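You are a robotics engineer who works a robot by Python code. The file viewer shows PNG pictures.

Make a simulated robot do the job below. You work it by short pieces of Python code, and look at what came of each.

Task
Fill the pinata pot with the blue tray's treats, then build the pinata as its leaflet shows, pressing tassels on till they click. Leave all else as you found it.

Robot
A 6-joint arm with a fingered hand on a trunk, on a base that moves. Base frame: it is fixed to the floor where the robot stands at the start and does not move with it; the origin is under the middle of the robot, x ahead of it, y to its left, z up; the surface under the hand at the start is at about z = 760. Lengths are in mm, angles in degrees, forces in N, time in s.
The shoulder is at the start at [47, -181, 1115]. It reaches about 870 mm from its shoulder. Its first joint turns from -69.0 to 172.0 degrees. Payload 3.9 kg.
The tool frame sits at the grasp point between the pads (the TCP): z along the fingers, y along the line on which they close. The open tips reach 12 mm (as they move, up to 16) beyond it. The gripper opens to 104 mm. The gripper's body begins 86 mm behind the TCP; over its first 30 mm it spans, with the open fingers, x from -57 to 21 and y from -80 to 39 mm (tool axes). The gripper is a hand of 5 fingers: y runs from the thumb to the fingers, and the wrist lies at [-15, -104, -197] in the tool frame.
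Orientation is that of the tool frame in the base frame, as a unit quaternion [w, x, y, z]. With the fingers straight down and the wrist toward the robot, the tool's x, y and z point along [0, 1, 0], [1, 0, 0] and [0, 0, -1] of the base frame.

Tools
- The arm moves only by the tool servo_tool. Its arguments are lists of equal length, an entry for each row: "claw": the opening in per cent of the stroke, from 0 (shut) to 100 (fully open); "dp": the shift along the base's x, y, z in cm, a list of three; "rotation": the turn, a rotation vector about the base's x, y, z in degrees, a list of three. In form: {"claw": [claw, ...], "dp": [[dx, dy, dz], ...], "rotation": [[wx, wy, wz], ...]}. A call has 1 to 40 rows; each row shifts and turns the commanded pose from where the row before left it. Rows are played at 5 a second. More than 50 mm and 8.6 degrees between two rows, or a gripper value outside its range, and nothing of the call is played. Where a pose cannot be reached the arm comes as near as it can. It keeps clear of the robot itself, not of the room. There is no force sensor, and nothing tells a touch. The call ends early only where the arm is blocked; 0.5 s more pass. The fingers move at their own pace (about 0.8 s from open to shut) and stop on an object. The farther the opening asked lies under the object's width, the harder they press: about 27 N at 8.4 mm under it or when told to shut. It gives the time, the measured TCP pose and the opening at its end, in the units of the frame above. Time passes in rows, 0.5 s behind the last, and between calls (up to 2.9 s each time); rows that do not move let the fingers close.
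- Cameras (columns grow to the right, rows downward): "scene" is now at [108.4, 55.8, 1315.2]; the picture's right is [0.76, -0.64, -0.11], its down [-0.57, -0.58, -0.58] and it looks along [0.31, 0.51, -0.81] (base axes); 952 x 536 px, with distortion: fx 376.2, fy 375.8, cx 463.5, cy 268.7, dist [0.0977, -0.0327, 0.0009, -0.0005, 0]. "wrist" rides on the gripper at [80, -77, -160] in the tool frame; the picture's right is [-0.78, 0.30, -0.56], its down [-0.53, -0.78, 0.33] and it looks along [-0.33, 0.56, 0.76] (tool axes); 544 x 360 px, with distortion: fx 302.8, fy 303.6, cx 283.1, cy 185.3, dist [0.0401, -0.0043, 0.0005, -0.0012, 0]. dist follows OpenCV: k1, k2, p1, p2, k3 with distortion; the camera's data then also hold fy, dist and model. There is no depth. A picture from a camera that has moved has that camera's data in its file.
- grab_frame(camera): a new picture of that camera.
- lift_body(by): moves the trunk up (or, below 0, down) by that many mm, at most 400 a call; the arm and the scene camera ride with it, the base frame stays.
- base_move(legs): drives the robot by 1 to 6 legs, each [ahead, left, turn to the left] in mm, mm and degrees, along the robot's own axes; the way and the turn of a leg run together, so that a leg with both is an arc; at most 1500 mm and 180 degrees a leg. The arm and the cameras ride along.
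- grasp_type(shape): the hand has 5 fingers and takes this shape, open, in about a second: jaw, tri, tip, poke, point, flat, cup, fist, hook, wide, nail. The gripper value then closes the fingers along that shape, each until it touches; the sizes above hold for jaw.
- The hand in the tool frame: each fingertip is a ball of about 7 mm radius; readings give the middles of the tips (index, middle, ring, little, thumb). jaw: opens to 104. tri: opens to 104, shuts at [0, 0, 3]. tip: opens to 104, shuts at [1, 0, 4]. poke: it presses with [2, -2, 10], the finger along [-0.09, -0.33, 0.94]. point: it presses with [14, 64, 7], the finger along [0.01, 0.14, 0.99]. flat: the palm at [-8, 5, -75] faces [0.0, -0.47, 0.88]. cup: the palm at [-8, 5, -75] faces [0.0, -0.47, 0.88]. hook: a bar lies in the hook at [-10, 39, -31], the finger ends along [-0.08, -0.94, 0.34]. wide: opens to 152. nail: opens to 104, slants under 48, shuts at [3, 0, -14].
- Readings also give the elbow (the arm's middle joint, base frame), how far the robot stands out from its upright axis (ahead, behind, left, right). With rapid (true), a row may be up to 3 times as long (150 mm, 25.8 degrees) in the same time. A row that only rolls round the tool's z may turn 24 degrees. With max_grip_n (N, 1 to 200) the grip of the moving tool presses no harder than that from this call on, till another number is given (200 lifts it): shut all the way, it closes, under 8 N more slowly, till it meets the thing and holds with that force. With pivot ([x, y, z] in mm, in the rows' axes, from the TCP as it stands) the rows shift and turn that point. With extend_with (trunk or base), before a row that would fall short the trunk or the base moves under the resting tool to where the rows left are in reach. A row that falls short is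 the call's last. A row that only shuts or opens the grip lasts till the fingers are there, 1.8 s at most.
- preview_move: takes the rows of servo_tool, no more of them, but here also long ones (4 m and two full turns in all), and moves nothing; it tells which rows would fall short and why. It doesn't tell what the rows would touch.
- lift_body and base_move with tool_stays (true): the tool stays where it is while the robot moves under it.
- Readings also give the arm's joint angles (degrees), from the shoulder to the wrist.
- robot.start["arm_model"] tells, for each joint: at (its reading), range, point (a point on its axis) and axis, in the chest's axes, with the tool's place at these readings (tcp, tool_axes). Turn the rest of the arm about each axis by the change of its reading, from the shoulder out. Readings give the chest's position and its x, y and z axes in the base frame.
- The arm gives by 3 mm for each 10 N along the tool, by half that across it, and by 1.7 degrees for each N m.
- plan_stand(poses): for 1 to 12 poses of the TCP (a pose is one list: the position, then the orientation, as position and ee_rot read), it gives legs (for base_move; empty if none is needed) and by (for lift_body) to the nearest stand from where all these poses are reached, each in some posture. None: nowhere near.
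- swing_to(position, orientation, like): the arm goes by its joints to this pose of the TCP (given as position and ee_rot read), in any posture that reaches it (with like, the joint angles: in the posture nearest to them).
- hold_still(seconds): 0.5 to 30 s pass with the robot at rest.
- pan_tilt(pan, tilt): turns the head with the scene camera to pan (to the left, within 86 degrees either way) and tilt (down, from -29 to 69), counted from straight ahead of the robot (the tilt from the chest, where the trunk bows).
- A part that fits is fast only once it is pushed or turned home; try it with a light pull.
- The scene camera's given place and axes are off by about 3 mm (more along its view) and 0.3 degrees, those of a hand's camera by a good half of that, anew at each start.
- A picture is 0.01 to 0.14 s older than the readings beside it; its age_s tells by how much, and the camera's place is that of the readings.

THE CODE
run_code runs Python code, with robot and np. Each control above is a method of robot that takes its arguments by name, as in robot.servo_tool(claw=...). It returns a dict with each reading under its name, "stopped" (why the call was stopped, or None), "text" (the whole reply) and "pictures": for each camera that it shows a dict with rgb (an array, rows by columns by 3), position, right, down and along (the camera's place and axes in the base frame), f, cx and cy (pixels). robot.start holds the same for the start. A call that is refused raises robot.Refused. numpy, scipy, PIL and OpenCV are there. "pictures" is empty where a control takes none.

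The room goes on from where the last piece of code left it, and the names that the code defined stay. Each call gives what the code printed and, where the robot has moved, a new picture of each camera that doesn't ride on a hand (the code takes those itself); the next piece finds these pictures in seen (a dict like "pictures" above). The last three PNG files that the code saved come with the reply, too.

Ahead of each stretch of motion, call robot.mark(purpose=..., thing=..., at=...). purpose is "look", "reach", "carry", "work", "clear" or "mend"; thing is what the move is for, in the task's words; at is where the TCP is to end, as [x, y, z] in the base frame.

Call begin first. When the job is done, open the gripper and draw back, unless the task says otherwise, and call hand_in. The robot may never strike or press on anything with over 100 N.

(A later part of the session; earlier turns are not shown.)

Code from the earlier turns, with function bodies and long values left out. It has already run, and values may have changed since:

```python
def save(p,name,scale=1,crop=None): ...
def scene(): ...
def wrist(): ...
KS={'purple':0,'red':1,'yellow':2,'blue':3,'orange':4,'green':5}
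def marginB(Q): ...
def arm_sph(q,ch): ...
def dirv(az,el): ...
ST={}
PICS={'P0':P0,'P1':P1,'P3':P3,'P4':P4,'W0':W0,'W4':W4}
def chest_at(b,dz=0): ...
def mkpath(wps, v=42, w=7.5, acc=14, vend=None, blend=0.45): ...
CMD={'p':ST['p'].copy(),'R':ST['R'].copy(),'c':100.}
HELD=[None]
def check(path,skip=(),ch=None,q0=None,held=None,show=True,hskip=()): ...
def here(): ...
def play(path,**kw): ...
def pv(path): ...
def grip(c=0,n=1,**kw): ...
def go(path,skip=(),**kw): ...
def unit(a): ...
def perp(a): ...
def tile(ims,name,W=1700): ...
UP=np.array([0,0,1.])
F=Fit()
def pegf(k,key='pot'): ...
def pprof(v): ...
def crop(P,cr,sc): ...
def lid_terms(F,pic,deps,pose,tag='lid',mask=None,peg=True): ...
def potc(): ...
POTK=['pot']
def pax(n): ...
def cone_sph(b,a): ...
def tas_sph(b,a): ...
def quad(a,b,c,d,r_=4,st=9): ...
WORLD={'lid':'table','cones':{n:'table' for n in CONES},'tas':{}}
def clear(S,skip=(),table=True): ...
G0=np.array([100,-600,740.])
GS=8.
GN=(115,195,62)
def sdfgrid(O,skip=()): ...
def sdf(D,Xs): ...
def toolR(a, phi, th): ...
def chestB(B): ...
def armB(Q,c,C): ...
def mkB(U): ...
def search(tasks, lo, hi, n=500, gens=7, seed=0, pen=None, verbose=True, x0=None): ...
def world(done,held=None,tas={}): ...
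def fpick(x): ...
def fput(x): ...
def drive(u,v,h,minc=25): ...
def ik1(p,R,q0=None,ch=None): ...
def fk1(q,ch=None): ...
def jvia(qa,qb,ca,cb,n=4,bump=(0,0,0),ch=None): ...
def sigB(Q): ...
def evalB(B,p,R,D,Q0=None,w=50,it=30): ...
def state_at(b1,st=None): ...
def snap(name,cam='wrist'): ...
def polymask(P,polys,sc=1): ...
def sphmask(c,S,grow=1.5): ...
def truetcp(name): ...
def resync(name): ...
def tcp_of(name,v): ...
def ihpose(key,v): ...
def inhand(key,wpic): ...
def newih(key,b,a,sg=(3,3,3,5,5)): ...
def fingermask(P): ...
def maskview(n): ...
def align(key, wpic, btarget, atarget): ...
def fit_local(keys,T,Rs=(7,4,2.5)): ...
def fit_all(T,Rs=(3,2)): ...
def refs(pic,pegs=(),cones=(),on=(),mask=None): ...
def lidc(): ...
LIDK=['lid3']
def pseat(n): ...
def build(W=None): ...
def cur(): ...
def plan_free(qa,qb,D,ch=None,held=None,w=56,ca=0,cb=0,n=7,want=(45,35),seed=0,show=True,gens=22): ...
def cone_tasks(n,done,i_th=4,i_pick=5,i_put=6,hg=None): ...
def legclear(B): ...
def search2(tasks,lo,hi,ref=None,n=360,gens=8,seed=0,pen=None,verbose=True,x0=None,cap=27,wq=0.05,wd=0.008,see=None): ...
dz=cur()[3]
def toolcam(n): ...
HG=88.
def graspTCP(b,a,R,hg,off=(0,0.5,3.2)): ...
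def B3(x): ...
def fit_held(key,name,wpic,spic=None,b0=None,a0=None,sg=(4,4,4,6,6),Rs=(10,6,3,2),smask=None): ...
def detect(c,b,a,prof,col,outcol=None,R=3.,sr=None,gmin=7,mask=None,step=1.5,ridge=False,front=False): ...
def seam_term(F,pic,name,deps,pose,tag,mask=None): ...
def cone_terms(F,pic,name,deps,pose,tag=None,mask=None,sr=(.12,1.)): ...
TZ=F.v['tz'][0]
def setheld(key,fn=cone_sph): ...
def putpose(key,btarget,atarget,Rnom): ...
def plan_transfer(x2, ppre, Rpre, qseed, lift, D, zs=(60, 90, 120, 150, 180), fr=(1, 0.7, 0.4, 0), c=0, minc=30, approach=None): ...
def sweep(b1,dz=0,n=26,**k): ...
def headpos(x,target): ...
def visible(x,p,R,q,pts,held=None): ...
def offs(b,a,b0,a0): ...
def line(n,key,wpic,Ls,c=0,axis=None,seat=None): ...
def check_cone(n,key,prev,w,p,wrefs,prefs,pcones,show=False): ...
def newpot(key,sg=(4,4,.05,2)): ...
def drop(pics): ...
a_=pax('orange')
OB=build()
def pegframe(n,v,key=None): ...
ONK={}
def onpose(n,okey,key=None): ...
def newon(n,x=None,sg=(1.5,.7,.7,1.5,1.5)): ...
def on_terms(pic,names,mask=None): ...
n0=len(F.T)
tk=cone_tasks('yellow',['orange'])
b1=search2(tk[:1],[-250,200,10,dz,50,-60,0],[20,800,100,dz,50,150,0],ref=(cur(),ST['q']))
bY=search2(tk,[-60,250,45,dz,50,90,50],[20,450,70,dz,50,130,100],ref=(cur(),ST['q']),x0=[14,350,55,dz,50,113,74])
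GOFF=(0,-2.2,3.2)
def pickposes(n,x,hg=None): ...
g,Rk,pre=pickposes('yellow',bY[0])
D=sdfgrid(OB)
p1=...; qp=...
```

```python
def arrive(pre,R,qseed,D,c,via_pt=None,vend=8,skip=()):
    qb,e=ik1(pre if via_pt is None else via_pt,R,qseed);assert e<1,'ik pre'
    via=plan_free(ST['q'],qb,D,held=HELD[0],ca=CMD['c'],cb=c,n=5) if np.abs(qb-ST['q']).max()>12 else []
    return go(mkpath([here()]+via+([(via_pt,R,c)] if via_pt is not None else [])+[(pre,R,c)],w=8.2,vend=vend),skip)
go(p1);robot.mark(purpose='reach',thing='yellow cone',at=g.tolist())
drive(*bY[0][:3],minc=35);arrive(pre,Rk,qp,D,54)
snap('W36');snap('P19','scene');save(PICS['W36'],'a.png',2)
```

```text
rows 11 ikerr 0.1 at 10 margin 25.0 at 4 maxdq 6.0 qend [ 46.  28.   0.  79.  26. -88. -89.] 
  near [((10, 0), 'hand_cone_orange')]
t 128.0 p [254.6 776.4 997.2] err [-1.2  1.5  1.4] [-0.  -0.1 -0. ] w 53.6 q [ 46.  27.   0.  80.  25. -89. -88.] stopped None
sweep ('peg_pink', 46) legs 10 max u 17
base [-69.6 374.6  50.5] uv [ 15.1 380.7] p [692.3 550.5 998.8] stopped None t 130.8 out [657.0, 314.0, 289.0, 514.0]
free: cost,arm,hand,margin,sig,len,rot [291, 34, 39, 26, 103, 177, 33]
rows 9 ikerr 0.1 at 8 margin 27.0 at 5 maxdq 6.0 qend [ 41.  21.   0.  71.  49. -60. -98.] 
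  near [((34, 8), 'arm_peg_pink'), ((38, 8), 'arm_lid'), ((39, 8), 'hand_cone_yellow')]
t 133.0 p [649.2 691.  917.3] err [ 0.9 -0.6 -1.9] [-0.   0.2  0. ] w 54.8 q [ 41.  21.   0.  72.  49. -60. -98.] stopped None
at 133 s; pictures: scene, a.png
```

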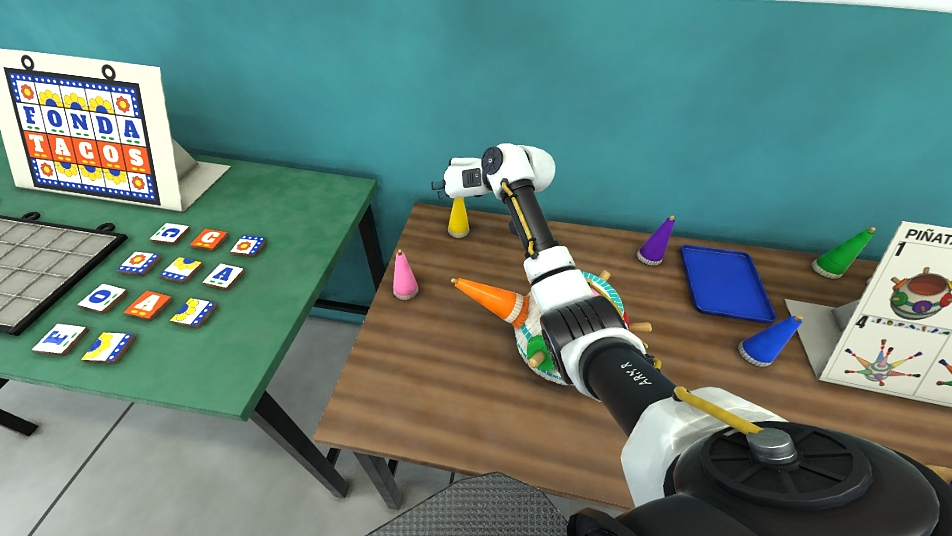

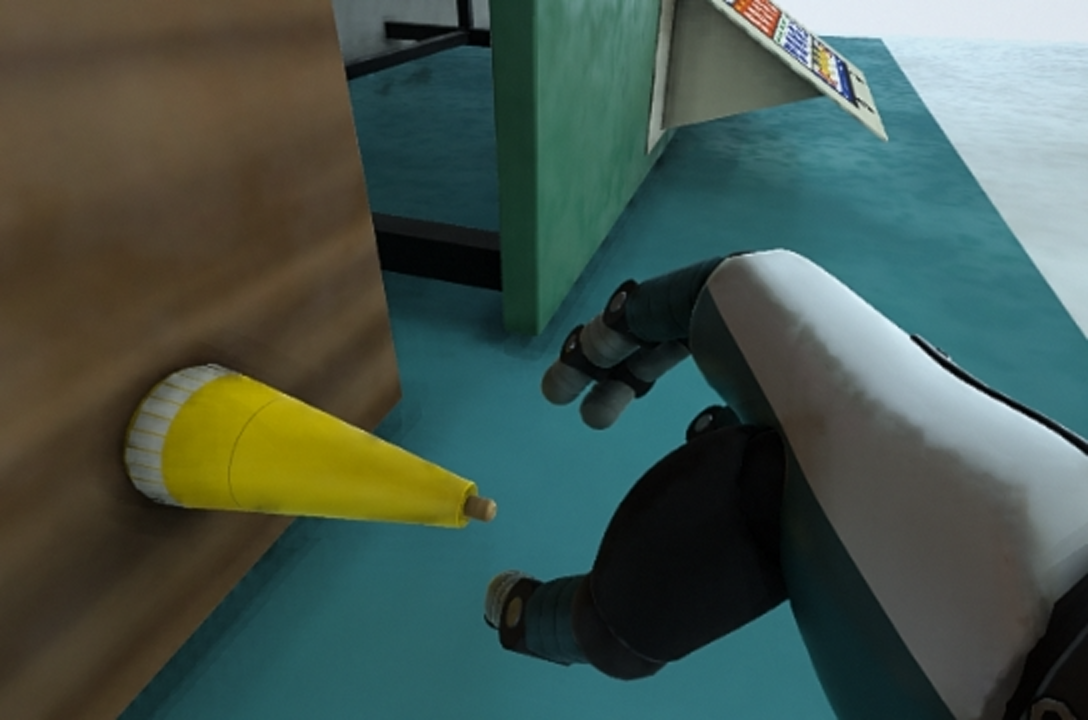

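```python
def solve_new(n0,keys,Rs=(4,2.5)):
    T=F.T[n0:]
    for R_ in Rs: F.detect(R_,T);F.solve(3,keys,T)
def grab_cone(n,w,R,w2,hg=None,force=14):
    n0=len(F.T);refs(w,[],[n],mask=fingermask(PICS[w]));solve_new(n0,[w]);F.solve(1);resync(w);F.show('c_'+n,w)
    g=graspTCP(np.r_[F.v['c_'+n],TZ],UP,R,hg or HG,GOFF)
    go(mkpath([here(),(g-R[:,2]*14+[0,0,8],R,50),(g,R,42)],vend=6)+[(g,R,0)],('cone_'+n,),max_grip_n=force);snap(w2);print(ST['r']['fingertips'])
    p_,R_=PICS[w2]['tcp'];fit_held('ih_'+w2,n,w2,None,R_.T@(np.r_[F.v['c_'+n],TZ]-p_),R_.T@UP);b,a=inhand('ih_'+w2,w2)(F.v);print(b,a*57.3,'stood at',F.v['c_'+n])
    WORLD['cones'][n]=None;globals()['OB']=build();setheld('ih_'+w2);return 'ih_'+w2
k=grab_cone('yellow','W36',Rk,'W37');D=sdfgrid(OB)
a_=pax('yellow');ppre,Rpre=putpose(k,pseat('yellow')+a_*60,a_,toolR(a_,bY[0][6],50))
h=here();pl=h[0]+[-10,-5,70];ql,_=ik1(pl,h[1]);pv_=ppre+a_*5+[0,0,35];qb,e=ik1(pv_,Rpre,bY[2][3][0]);print(qb,e,visible(cur(),ppre,Rpre,qb,[pseat('yellow')+a_*L for L in (15,45,75,105)]))
via=plan_free(ql,qb,D,held=HELD[0],n=6);p1=mkpath([h,(pl,h[1],0)]+via+[(pv_,Rpre,0),(ppre,Rpre,0)],w=8.2,acc=11,vend=7);check(p1);pv(p1);tile([F.view('W37',['held'],4)],'a.png')
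```

```text
true tcp [649.3 691.3 917. ] cmd [648.3 691.6 919.2] [-0.   0.2  0. ]
c_yellow [674.34, 704.57] +- [0.45, 0.4]
W36 [-0.27, -0.03, 0.42, -0.0, -0.0, 0.01] +- [0.37, 0.37, 0.42, 0.08, 0.07, 0.06]
rows 7 ikerr 0.0 at 2 margin 25.0 at 5 maxdq 6.0 qend [  49.   19.    0.   46.   56.  -51. -116.] 
  near [((33, 0), 'arm_peg_pink'), ((38, 0), 'arm_lid'), ((42, 3), 'hand_peg_blue')]
t 136.5 p [670.2 706.  853.5] err [-0.9  0.8  1.8] [-0.   0.2  0. ] w 18.6 q [  48.   19.    0.   49.   55.  -51. -114.] stopped None
[[8.8, 15.3, 3.7], [-9.2, 14.4, 4.0], [-25.5, -7.7, -63.1], [-35.8, -6.8, -68.4], [0.1, -20.6, 2.7]]
ih_W37 base [66.2 -3.2 62. ] tilt 49.9 1.0 axis at pads [-1.5 -1.7  4.9] sd [0.36, 0.33, 0.95, 0.32, 0.65]
[675.8 705.7 762.9] [-0.4  0.9 57.3] stood at [674.3 704.6]
[ 37.   65.    0.   58.6  84.8 -93.  -37.2] 0.00020761732032962573 [65, 68, 64, 37]
free: cost,arm,hand,margin,sig,len,rot [672, 41, 42, 22, 45, 399, 85]
rows 18 ikerr 0.0 at 3 margin 23.0 at 14 maxdq 9.0 qend [ 32.  64.   0.  59.  86. -88. -39.] 
  near [((-4, 0), 'held_table'), ((15, 17), 'held_peg_yellow'), ((41, 1), 'arm_peg_pink')]
preview: every row is in reach
fingertips at the last pose, as now bent (base frame): [[658.0, 329.0, 942.0], [674.0, 322.0, 937.0], [699.0, 295.0, 999.0], [710.0, 291.0, 1001.0], [654.0, 293.0, 943.0]]
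at 137 s; pictures: scene, a.png
```

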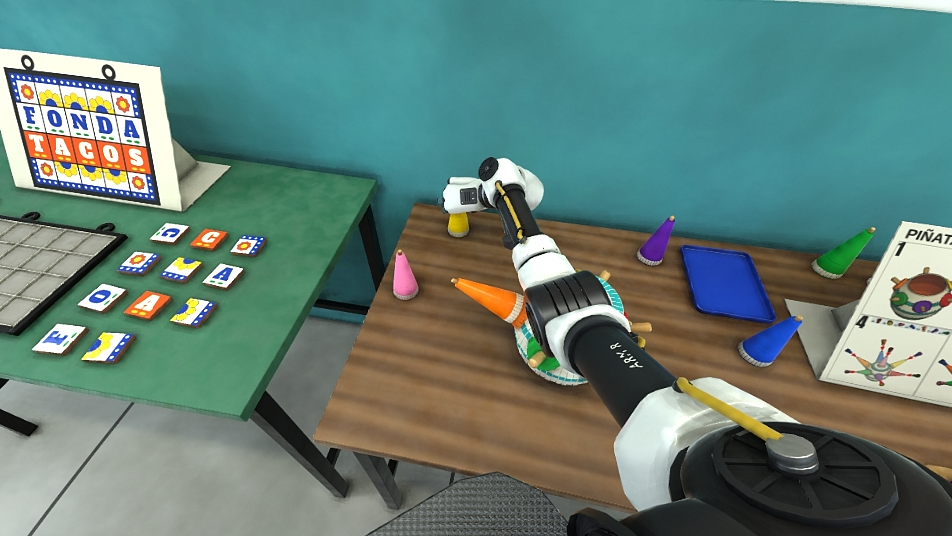

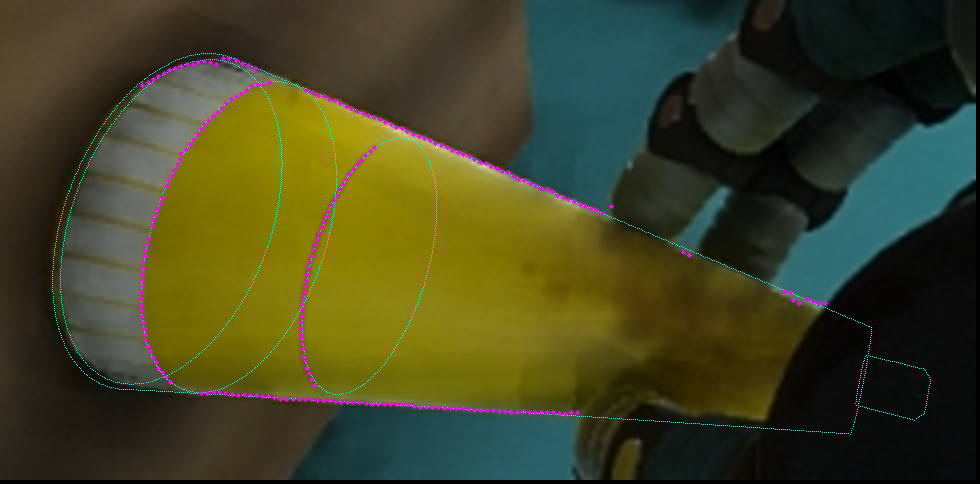

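```python
robot.mark(purpose='carry',thing='yellow cone',at=(ppre-a_*58).tolist())
go(p1);snap('W38');snap('P20','scene');save(PICS['W38'],'a.png',2)
```

```text
rows 18 ikerr 0.0 at 3 margin 23.0 at 14 maxdq 9.0 qend [ 32.  64.   0.  59.  86. -88. -39.] 
  near [((-4, 0), 'held_table'), ((15, 17), 'held_peg_yellow'), ((41, 1), 'arm_peg_pink')]
t 141.1 p [661.4 311.6 946.5] err [-0.3 -0.5  3.4] [-0.2  0.1  0.2] w 18.1 q [ 31.  65.   0.  61.  88. -88. -37.] stopped None
at 141 s; pictures: scene, a.png
```

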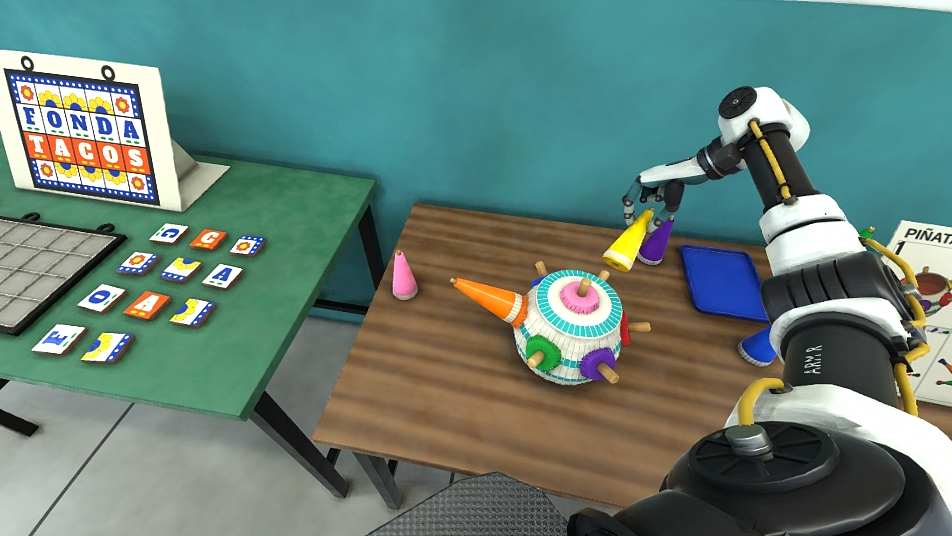

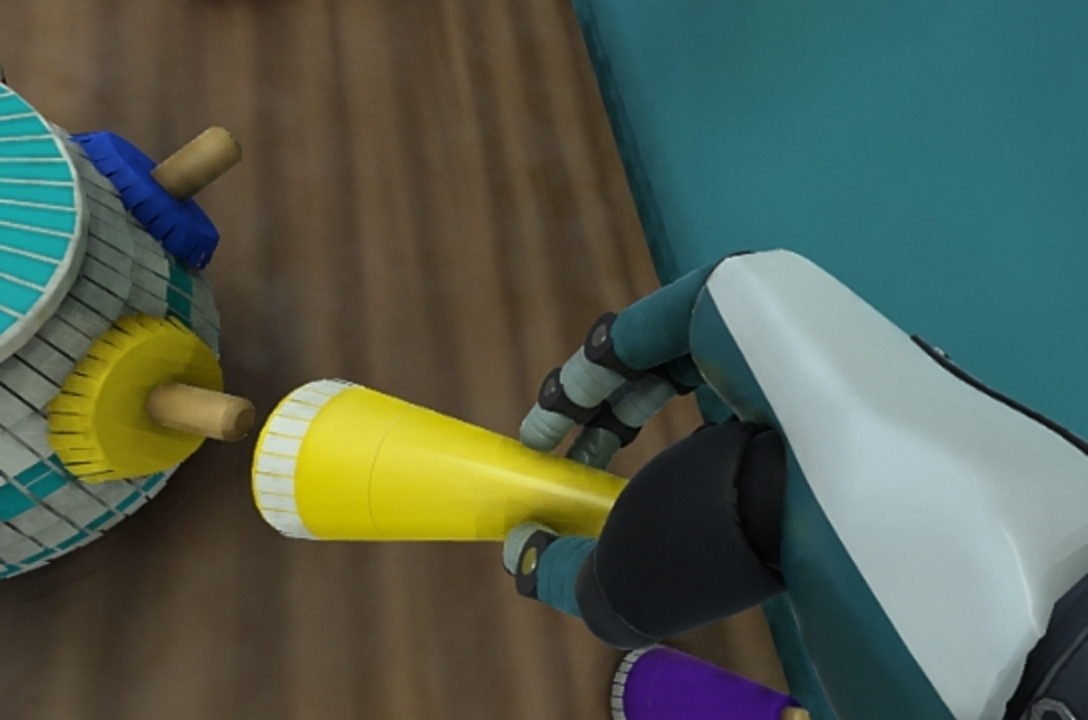

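```python
def measure_put(n,key,prev,w,p,wpegs,ppegs,pcones,pon=(),won=(),Rs=(14,9,5,3,2),view=True):
    n0=len(F.T);refs(w,wpegs);refs(p,ppegs,pcones);on_terms(p,pon);on_terms(w,won,fingermask(PICS[w]))
    solve_new(n0,[w,p,POTK[0]],(3,));fit_held(key,n,w,p,*ihpose(prev,F.v),sg=(6,6,6,8,8),Rs=Rs);F.detect(2.5,F.T[n0:]);F.solve(2);F.show(w,p,POTK[0]);setheld(key)
    print(offs(*inhand(key,w)(F.v),pseat(n),pax(n)))
    if view: tile([F.view(w,['held','peg'],4),F.view(p,['held','peg','on'],5)],'a.png',1500)
measure_put('yellow','ihY','ih_W37','W38','P20',['yellow','blue'],['green','purple','red','blue','yellow'],['pink'],['orange'])
```

```text
ihY base [60.6 -4.6 71.2] tilt 43.6 1.5 axis at pads [-2.2 -2.2  5.2] sd [0.29, 0.24, 0.56, 0.19, 0.43]
W38 [0.31, 0.47, 0.12, 0.07, -0.07, -0.03] +- [0.43, 0.36, 0.41, 0.07, 0.07, 0.07]
P20 [-0.02, -0.08, 0.15, -0.01, 0.01, -0.04] +- [0.48, 0.48, 0.41, 0.05, 0.04, 0.05]
pot2 [438.28, 379.27, 829.61, 222.81] +- [0.39, 0.25, 0.05, 0.06]
along 60.3 side 3.6 vert -8.6 | tilt side -1.2 vert 6.0
at 141 s; pictures: a.png
```

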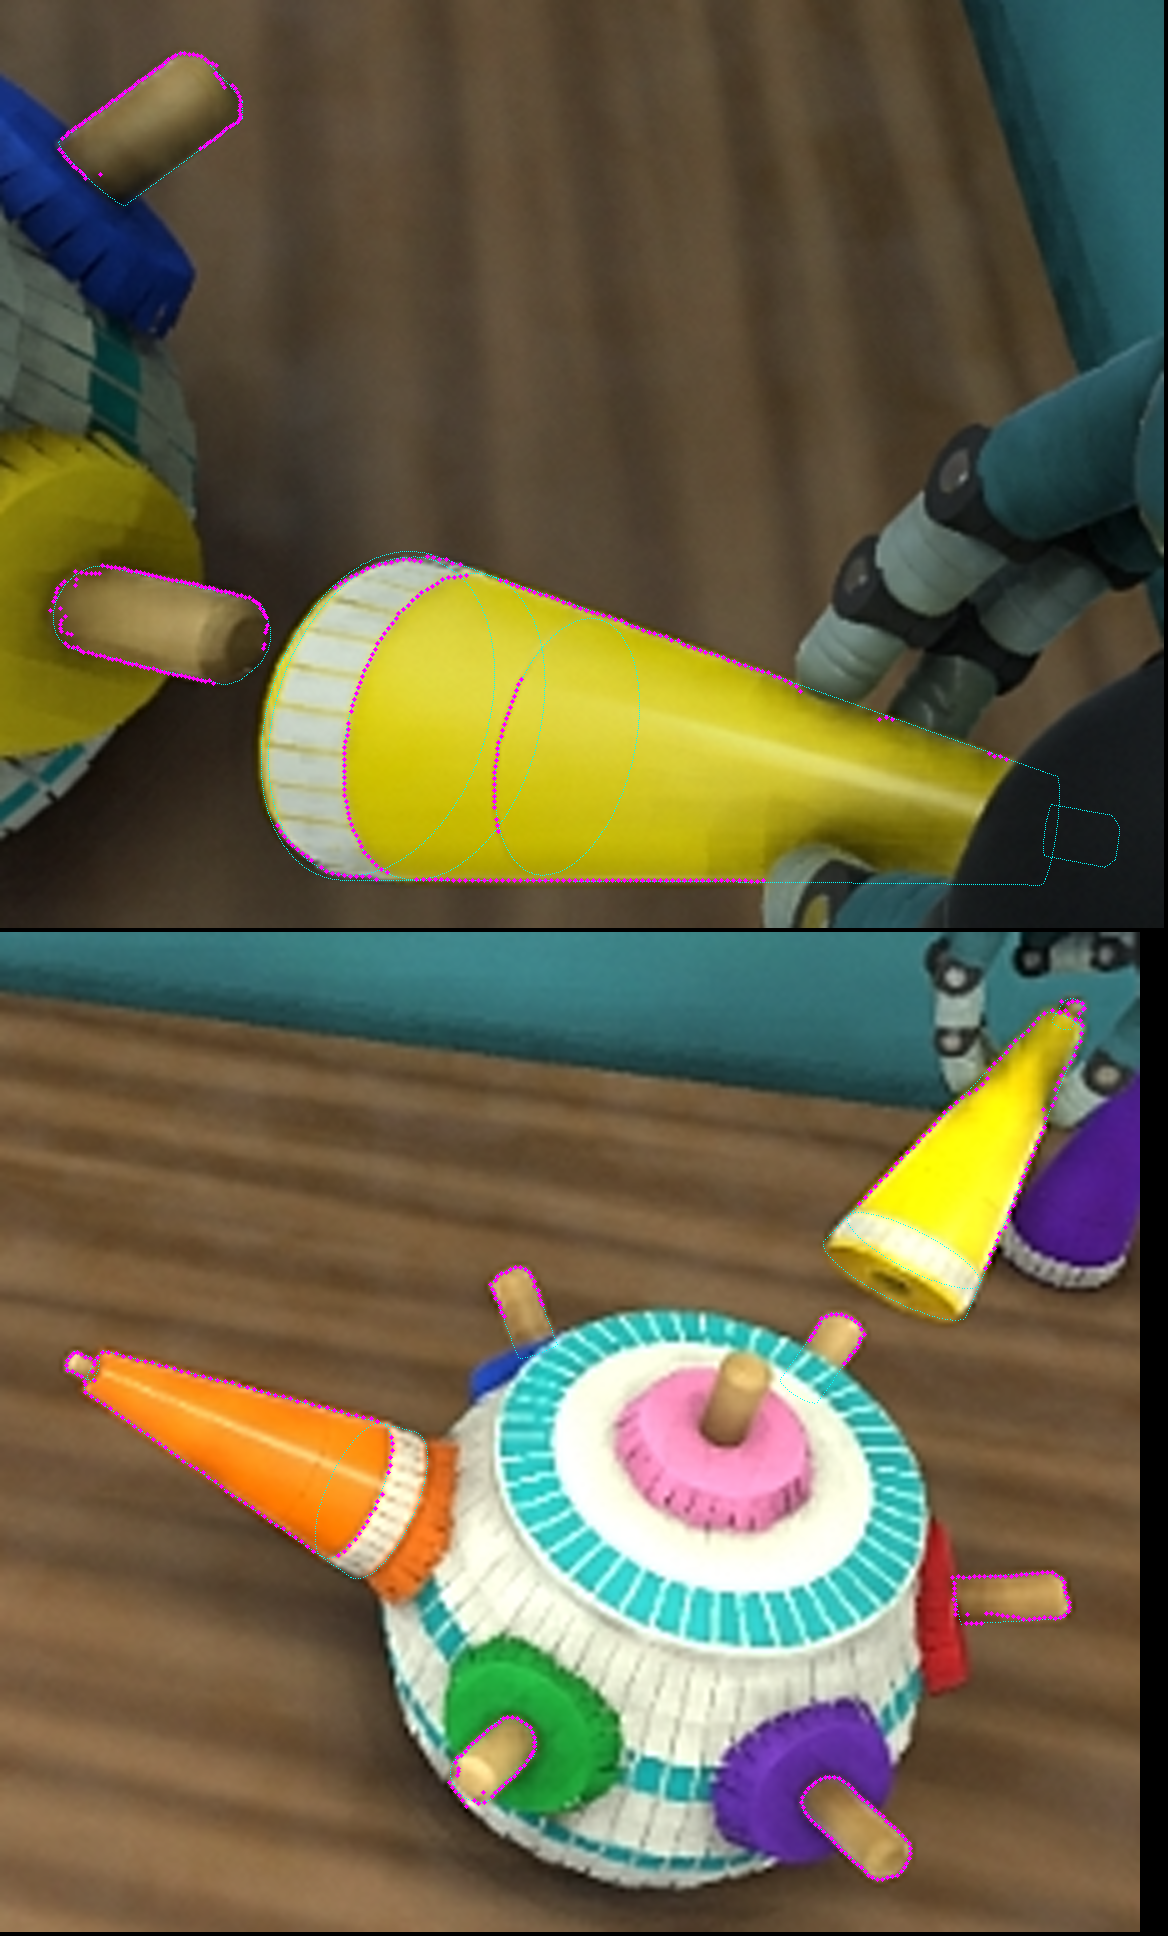

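```python
resync('W38');tg=line('yellow','ihY','W38',[45])[0]
go(mkpath([here(),tg],acc=8,vend=5),('peg_yellow',));snap('W39');snap('P21','scene')
measure_put('yellow','ihY2','ihY','W39','P21',['blue'],['green','purple','red','blue'],['pink'],['orange'],Rs=(6,3,2),view=False)
```

```text
true tcp [662.  311.  946.3] cmd [661.7 312.1 943.1] [-0.3  0.1  0.1]
rows 5 ikerr 0.1 at 3 margin 23.0 at 4 maxdq 2.0 qend [ 35.  62.   0.  54.  87. -92. -38.] 
  near [((42, 4), 'held_pot')]
t 142.4 p [651.2 317.1 937.2] err [ 0.4  0.9 -1.9] [ 0.1 -0.1 -0.2] w 18.1 q [ 33.  63.   0.  57.  89. -91. -36.] stopped None
ihY2 base [60.2 -6.4 71. ] tilt 43.6 1.9 axis at pads [-2.3 -3.3  5.3] sd [0.31, 0.25, 0.58, 0.19, 0.44]
W39 [-0.01, -0.28, 0.04, -0.03, 0.0, 0.01] +- [0.43, 0.37, 0.45, 0.07, 0.07, 0.08]
P21 [-0.05, -0.1, 0.12, -0.01, 0.01, -0.05] +- [0.48, 0.48, 0.41, 0.05, 0.04, 0.05]
pot2 [438.11, 379.24, 829.61, 222.79] +- [0.34, 0.24, 0.05, 0.05]
along 45.1 side 0.0 vert -1.5 | tilt side -0.2 vert 0.1
at 142 s; pictures: scene
```

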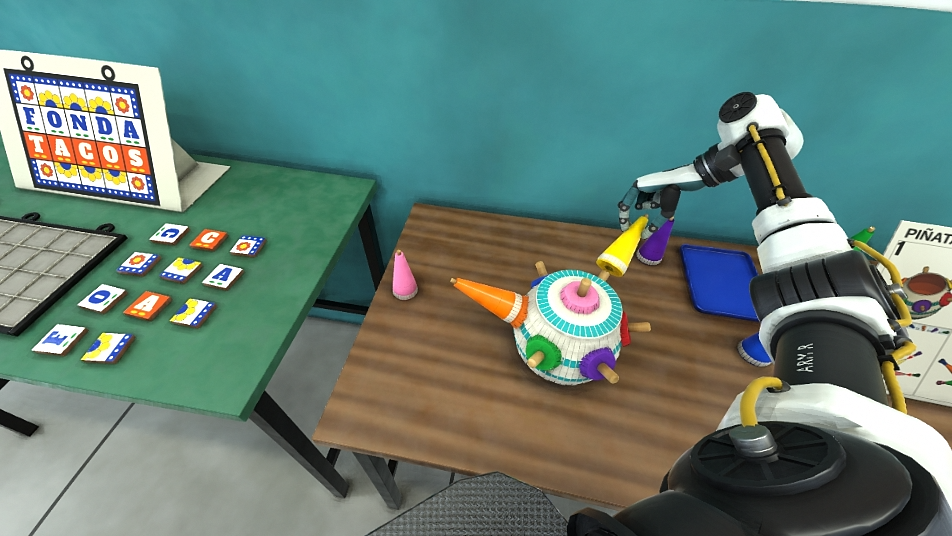

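```python
def insert(n,key,w,w2,p2,wpegs,ppegs,pcones,pon=(),L0=None,end=-0.5):
    resync(w);L0=L0 or (inhand(key,w)(F.v)[0]-pseat(n))@pax(n)
    Ls=[L for L in (54,47,41,37,33,29,24,18,12,6,2.5) if L<L0-2]+[end];p=line(n,key,w,Ls)
    robot.mark(purpose='work',thing=n+' cone',at=p[-1][0].tolist());go(p,('peg_'+n,'pot','lid','rim'));snap(w2);snap(p2,'scene')
    n0=len(F.T);refs(w2,wpegs);refs(p2,ppegs,pcones);on_terms(p2,pon);k2='ih_'+w2;fit_held(k2,n,w2,p2,*ihpose(key,F.v),Rs=(8,5,3));solve_new(n0,[k2,w2,p2],(3,2));F.show(w2,p2)
    print(offs(*inhand(k2,w2)(F.v),pseat(n),pax(n)),'tcp err along',((tcp_of(w2,F.v)[0]-CMD['p'])@pax(n)).round(1))
    tile([crop(PICS[w2],(40,150,360,330),4),F.view(p2,['held','peg','on'],4)],'a.png',1500);del F.T[n0:];return k2
k=insert('yellow','ihY2','W39','W40','P22',['blue'],['green','purple','red','blue'],['pink'],['orange'])
```

```text
true tcp [651.2 317.5 937.3] cmd [650.8 316.2 939.1] [ 0.1 -0.1 -0.2]
rows 10 ikerr 0.0 at 0 margin 25.0 at 0 maxdq 3.0 qend [ 12.  72.   0.  72. 104. -76. -30.] 
  near []
t 144.8 p [613.1 329.3 920.9] err [ 1.9 -0.3  1.7] [ 0.3 -0.   0.2] w 18.1 q [ 10.  73.   0.  74. 106. -75. -30.] stopped None
ih_W40 base [60.2 -5.8 70.2] tilt 43.0 1.0 axis at pads [-1.3 -4.2  4.3] sd [0.41, 0.3, 0.66, 0.23, 0.55]
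W40 [0.35, 0.42, 0.11, 0.05, -0.06, -0.01] +- [0.38, 0.34, 0.43, 0.07, 0.07, 0.08]
P22 [0.09, -0.05, 0.13, -0.01, 0.01, -0.04] +- [0.46, 0.47, 0.37, 0.04, 0.04, 0.03]
along 2.7 side -0.7 vert 0.1 | tilt side 0.7 vert 0.6 tcp err along 3.0
at 145 s; pictures: scene, a.png
```

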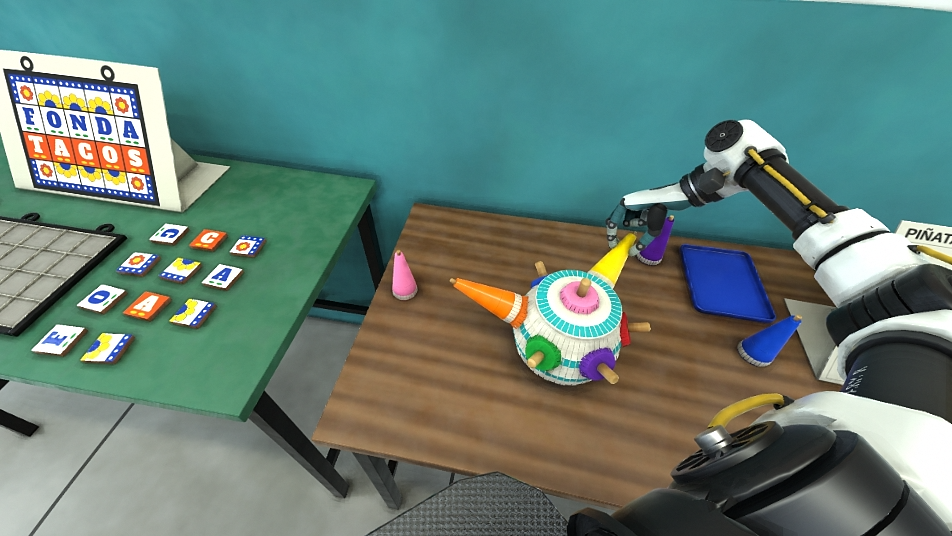

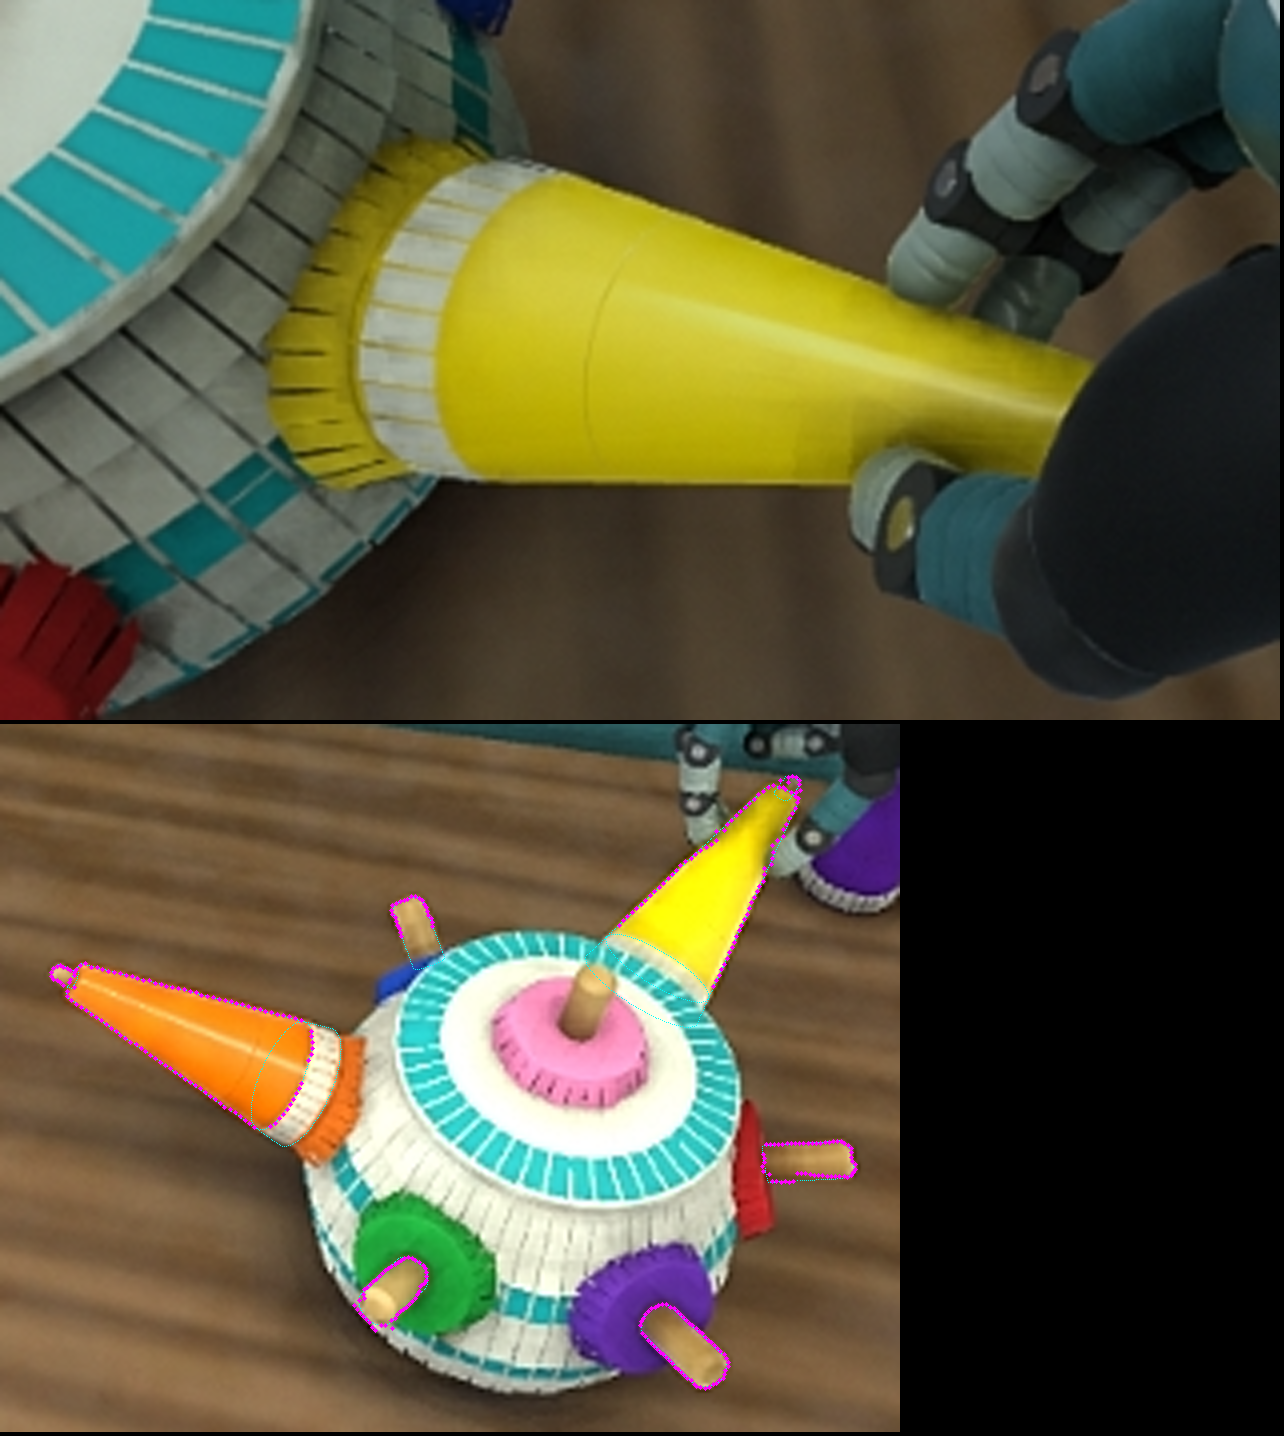

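```python
def release_cone(n,w,p,wpegs,ppegs,pcones,pon=(),extra=0,won=()):
    h=here();a=pax(n)
    if extra: play([(h[0]-a*extra,h[1],0)])
    robot.mark(purpose='clear',thing=n+' cone',at=(CMD['p']-CMD['R'][:,2]*45).tolist());grip(50);snap(w);snap(p,'scene');HELD[0]=None;WORLD['cones'][n]='on'
    newpot('pot_'+w,(1,1,.05,.3));k=newon(n);n0=len(F.T);refs(w,wpegs);refs(p,ppegs,pcones);on_terms(w,[n]+list(won),fingermask(PICS[w]));on_terms(p,[n]+list(pon))
    solve_new(n0,[k,w,p,POTK[0]]);F.solve(1);F.show(k,POTK[0]);globals()['OB']=build()
    tile([crop(PICS[w],(40,150,360,330),3),F.view(p,['peg','on'],3)],'a.png',1800)
release_cone('yellow','W41','P23',['blue'],['green','purple','red','blue'],['pink'],['orange'],extra=1.5)
done=['orange','yellow']
for th in (50,):
    tk=cone_tasks('blue',done)
    b1=search2(tk[:1],[-250,-100,10,dz,th,-70,0],[20,600,90,dz,th,150,0],ref=(cur(),ST['q']))
    b2=search2(tk[1:],[-300,100,0,dz,th,0,-60],[20,900,110,dz,th,0,150],ref=(b1[0],b1[2][1][0]))
```

```text
t 145.3 p [611.  328.9 920.5] err [ 1.1 -1.1  1.9] [ 0.1 -0.2  0.1] w 18.1 q [  9.  74.   0.  74. 107. -74. -30.] stopped None
t 146.9 p [607.8 329.9 919. ] err [-2.1 -0.1  0.4] [0.3 0.1 0.3] w 51.8 q [  9.  74.   0.  74. 107. -74. -30.] stopped None
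on_yellow0 [2.48, -0.54, -0.11, 0.16, -0.09] +- [0.38, 0.26, 0.51, 0.2, 0.47]
pot_W41 [437.85, 379.21, 829.61, 222.53] +- [0.45, 0.36, 0.05, 0.09]
x [5.0, 377.0, 17.0, 109.0, 50.0, 86.0, 0.0] score 26.9
     q [8, 52, 0, 76, 93, -46, -115] margin,arm,hand (38.0, 90.0, 53.0)
     q [5, 63, 0, 88, 95, -45, -101] margin,arm,hand (37.0, 90.0, 77.0)
x [-61.0, 523.0, 74.0, 109.0, 50.0, 0.0, 20.0] score 10.4
     q [-2, 70, 0, 72, 51, -98, -37] margin,arm,hand (17.0, 90.0, 46.0)
     q [41, 53, 0, 37, 12, -99, -62] margin,arm,hand (16.0, 90.0, 106.0)
at 147 s; pictures: scene, a.png
```

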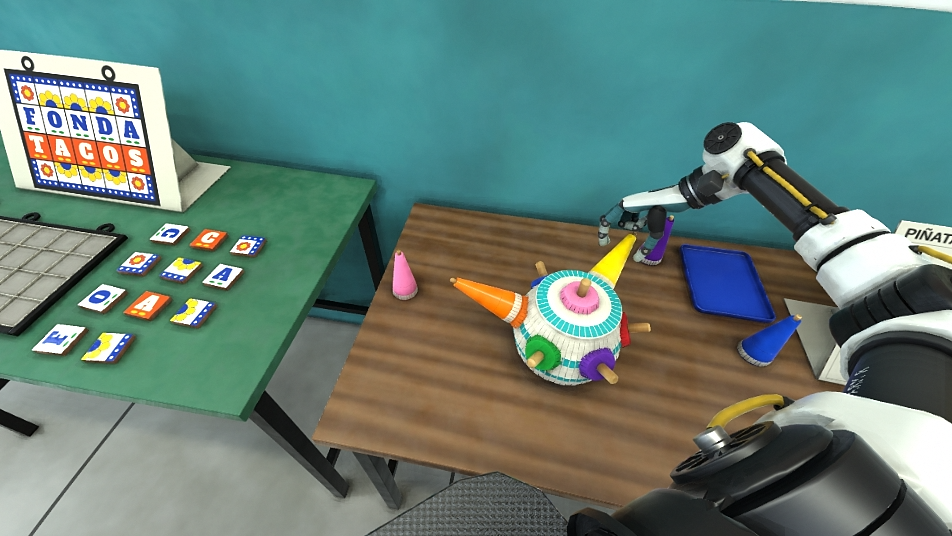

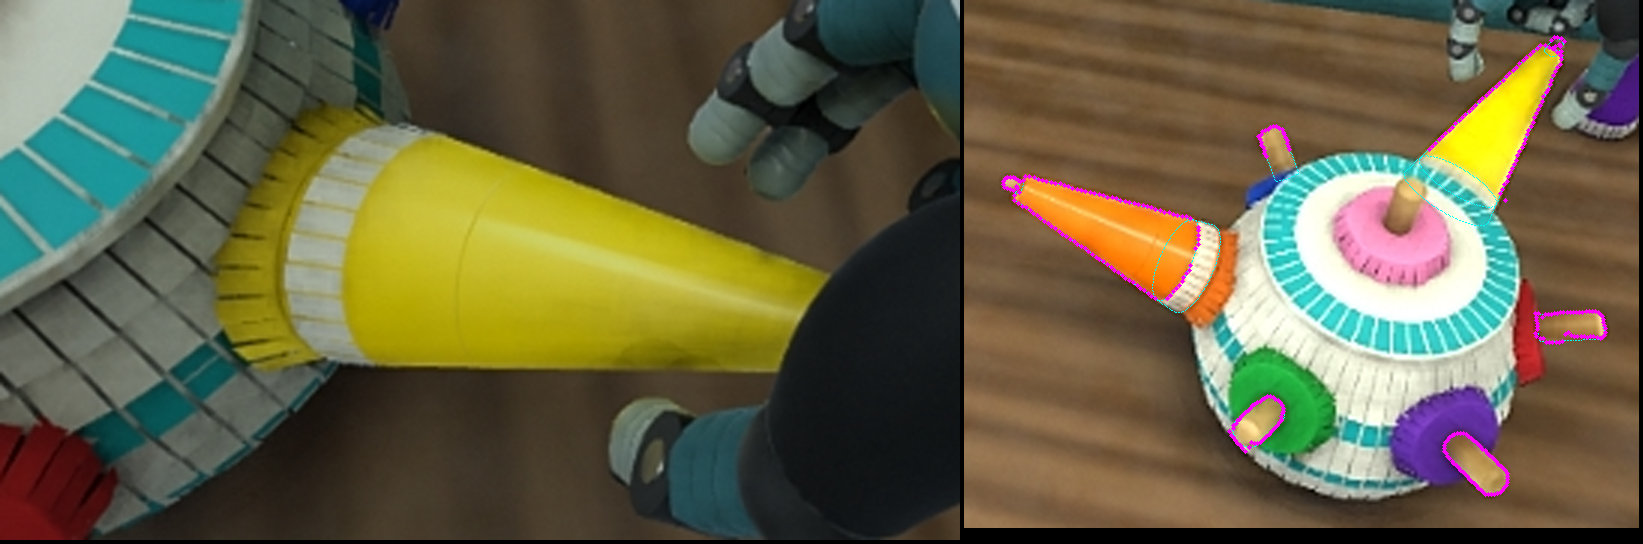

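```python
for thr,dzr in (((50,50),(0,225)),((60,80),(dz,dz)),((55,80),(0,225))):
    b2=search2(tk[1:],[-300,100,0,dzr[0],thr[0],0,-60],[20,900,110,dzr[1],thr[1],0,150],ref=(b1[0],b1[2][1][0]),wq=0.02,wd=0.004)
```

```text
x [-5.0, 407.0, 84.0, 225.0, 50.0, 0.0, 38.0] score 20.9
     q [-12, 71, 0, 76, 72, -78, -32] margin,arm,hand (24.0, 90.0, 46.0)
     q [21, 58, 0, 53, 49, -93, -49] margin,arm,hand (22.0, 90.0, 106.0)
x [13.0, 229.0, 72.0, 109.0, 80.0, 0.0, 94.0] score 27.6
     q [1, 70, 0, 89, 103, -65, -74] margin,arm,hand (32.0, 90.0, 46.0)
     q [27, 56, 0, 72, 85, -85, -78] margin,arm,hand (30.0, 90.0, 106.0)
x [-7.0, 313.0, 70.0, 172.0, 80.0, 0.0, 74.0] score 27.8
     q [0, 65, 0, 90, 78, -66, -64] margin,arm,hand (35.0, 90.0, 46.0)
     q [24, 53, 0, 74, 66, -82, -75] margin,arm,hand (33.0, 90.0, 106.0)
at 147 s; pictures: none, as the robot has not moved
```

```python
bB=search2(tk[:1],[-250,-100,10,dz,70,-70,0],[20,600,90,dz,70,150,0],ref=(cur(),ST['q']))
bB2=search2(tk[1:],[-300,100,0,dz,70,0,-60],[20,900,110,dz,70,0,150],ref=(bB[0],bB[2][1][0]),wq=0.03,wd=0.004)
g,Rk,pre=pickposes('blue',bB[0]);D=sdfgrid(OB)
p1,qp=plan_transfer(bB[0],pre,Rk,bB[2][1][0],-CMD['R'][:,2]*45+a_*10,D,zs=(60,90,120,150,180,210,240),fr=(1,.8,.6,.4,.2,0),c=52,minc=45);check(p1);pv(p1)
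```

```text
x [-28.0, 392.0, 38.0, 109.0, 70.0, 20.0, 0.0] score 24.9
     q [-11, 44, 0, 74, -37, -54, 25] margin,arm,hand (46.0, 51.0, 42.0)
     q [-20, 60, 0, 91, -20, -66, 24] margin,arm,hand (35.0, 76.0, 54.0)
x [-63.0, 734.0, 55.0, 109.0, 70.0, 0.0, 9.0] score 26.4
     q [2, 59, 0, 72, 19, -82, -60] margin,arm,hand (33.0, 67.0, 41.0)
     q [28, 49, 0, 52, 2, -80, -74] margin,arm,hand (35.0, 90.0, 89.0)
[(556, 0.2, 120, 55), (558, 0.4, 60, 48), (602, 0, 120, 74)]
mid [ 653.9  273.7 1004.7] after drive [ 569.3  116.5 1004.7]
rows 8 ikerr 0.1 at 7 margin 20.0 at 7 maxdq 6.0 qend [ 27.  71.   0.  75.  76. -95. -16.] 
  near [((9, 0), 'hand_cone_yellow')]
preview: every row is in reach
fingertips at the last pose, as now bent (base frame): [[662.0, 303.0, 991.0], [676.0, 294.0, 989.0], [685.0, 267.0, 1057.0], [694.0, 260.0, 1063.0], [635.0, 246.0, 1014.0]]
at 147 s; pictures: scene
```

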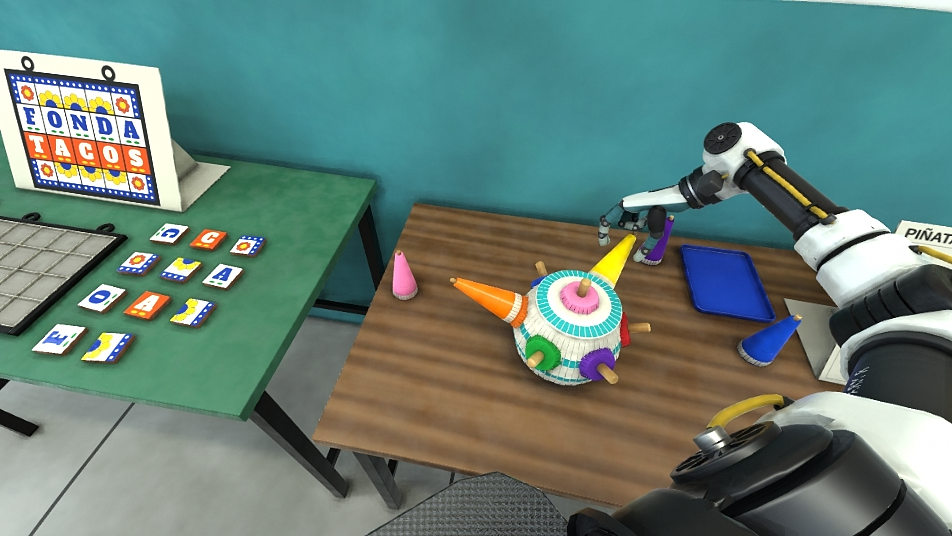

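```python
def multi(tasks,lo,hi,seeds=(0,1,2),**k):
    R_=[search2(tasks,lo,hi,seed=s_,verbose=False,n=260,gens=8,**k) for s_ in seeds];R_.sort(key=lambda b:-b[1])
    print('  alts',[(b[0].round().astype(int).tolist(),round(b[1],1)) for b in R_[1:]]);b=R_[0];print('x',b[0].round().tolist(),'score',round(b[1],1))
    for a in b[2]: print('     q',a[0].round().astype(int).tolist(),'margin,arm,hand',a[1:])
    return b
for th in (68,75):
    bB=multi(tk[:1],[-200,100,0,dz,th,40,0],[20,500,70,dz,th,130,0],ref=(cur(),ST['q']),seeds=(0,1))
    bB2=multi(tk[1:],[-100,100,40,dz,th,0,40],[20,480,110,dz,th,0,130],ref=(bB[0],bB[2][1][0]),wq=0.03,wd=0.004,seeds=(0,1))
```

```text
alts [([12, 379, 7, 109, 68, 85, 0], np.float64(25.6))]
x [13.0, 381.0, 7.0, 109.0, 68.0, 85.0, 0.0] score 25.6
     q [14, 38, 0, 74, 95, -42, -139] margin,arm,hand (33.0, 90.0, 48.0)
     q [12, 45, 0, 89, 87, -42, -119] margin,arm,hand (34.0, 90.0, 78.0)
  alts [([20, 100, 89, 109, 68, 0, 88], np.float64(22.6))]
x [20.0, 108.0, 88.0, 109.0, 68.0, 0.0, 89.0] score 22.7
     q [-1, 76, 0, 80, 105, -67, -62] margin,arm,hand (24.0, 90.0, 46.0)
     q [34, 59, 0, 56, 80, -90, -70] margin,arm,hand (25.0, 74.0, 90.0)
  alts [([13, 291, 7, 109, 75, 90, 0], np.float64(24.1))]
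x [20.0, 367.0, 2.0, 109.0, 75.0, 80.0, 0.0] score 24.4
     q [15, 28, 0, 77, 88, -37, -143] margin,arm,hand (29.0, 90.0, 26.0)
     q [14, 32, 0, 92, 74, -39, -121] margin,arm,hand (31.0, 90.0, 80.0)
  alts [([20, 197, 76, 109, 75, 0, 94], np.float64(26.2))]
x [20.0, 208.0, 75.0, 109.0, 75.0, 0.0, 93.0] score 26.2
     q [1, 72, 0, 87, 104, -66, -70] margin,arm,hand (30.0, 90.0, 46.0)
     q [28, 57, 0, 69, 85, -88, -75] margin,arm,hand (27.0, 89.0, 103.0)
at 147 s; pictures: none, as the robot has not moved
```

```python
import inspect, time
P=scene() if callable(scene) else None
save(P,'s.png',2)
P2=wrist(); save(P2,'w.png',2)
print(cur(),ST['q'],ST['p'],CMD)
print(WORLD,GOFF,HG, G0,GS,GN)
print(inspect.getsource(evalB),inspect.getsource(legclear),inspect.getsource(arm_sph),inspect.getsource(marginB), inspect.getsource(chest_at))
```

```text
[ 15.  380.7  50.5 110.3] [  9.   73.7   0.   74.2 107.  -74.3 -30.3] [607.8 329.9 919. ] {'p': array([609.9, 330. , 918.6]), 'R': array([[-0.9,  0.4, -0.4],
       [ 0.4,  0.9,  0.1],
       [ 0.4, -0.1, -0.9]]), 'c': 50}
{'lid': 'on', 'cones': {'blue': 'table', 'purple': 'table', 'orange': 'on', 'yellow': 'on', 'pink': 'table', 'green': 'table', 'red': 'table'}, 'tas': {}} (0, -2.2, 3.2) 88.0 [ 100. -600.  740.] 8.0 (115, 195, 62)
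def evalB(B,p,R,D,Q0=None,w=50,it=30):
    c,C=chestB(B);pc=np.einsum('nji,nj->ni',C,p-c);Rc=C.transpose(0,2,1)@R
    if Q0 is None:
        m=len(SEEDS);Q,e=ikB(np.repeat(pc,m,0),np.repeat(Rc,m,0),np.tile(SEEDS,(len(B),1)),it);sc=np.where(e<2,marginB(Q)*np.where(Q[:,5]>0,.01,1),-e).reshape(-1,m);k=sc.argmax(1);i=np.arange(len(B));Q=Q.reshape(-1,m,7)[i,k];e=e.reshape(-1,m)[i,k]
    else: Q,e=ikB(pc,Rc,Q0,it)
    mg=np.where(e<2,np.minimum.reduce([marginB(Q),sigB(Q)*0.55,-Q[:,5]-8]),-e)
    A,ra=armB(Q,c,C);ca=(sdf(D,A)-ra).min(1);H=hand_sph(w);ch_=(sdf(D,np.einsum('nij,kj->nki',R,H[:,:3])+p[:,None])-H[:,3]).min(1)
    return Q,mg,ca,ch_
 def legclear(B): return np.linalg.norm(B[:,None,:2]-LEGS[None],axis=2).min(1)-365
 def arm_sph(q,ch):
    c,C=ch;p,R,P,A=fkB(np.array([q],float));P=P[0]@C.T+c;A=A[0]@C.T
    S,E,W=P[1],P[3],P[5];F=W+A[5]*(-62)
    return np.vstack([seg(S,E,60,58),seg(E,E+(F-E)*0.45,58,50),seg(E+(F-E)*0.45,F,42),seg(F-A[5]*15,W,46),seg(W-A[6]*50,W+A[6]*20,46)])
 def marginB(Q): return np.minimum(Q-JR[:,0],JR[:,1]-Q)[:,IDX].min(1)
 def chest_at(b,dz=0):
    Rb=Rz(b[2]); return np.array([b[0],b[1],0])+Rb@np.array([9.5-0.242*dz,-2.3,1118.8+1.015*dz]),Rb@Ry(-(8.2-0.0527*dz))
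at 147 s; pictures: s.png, w.png
```

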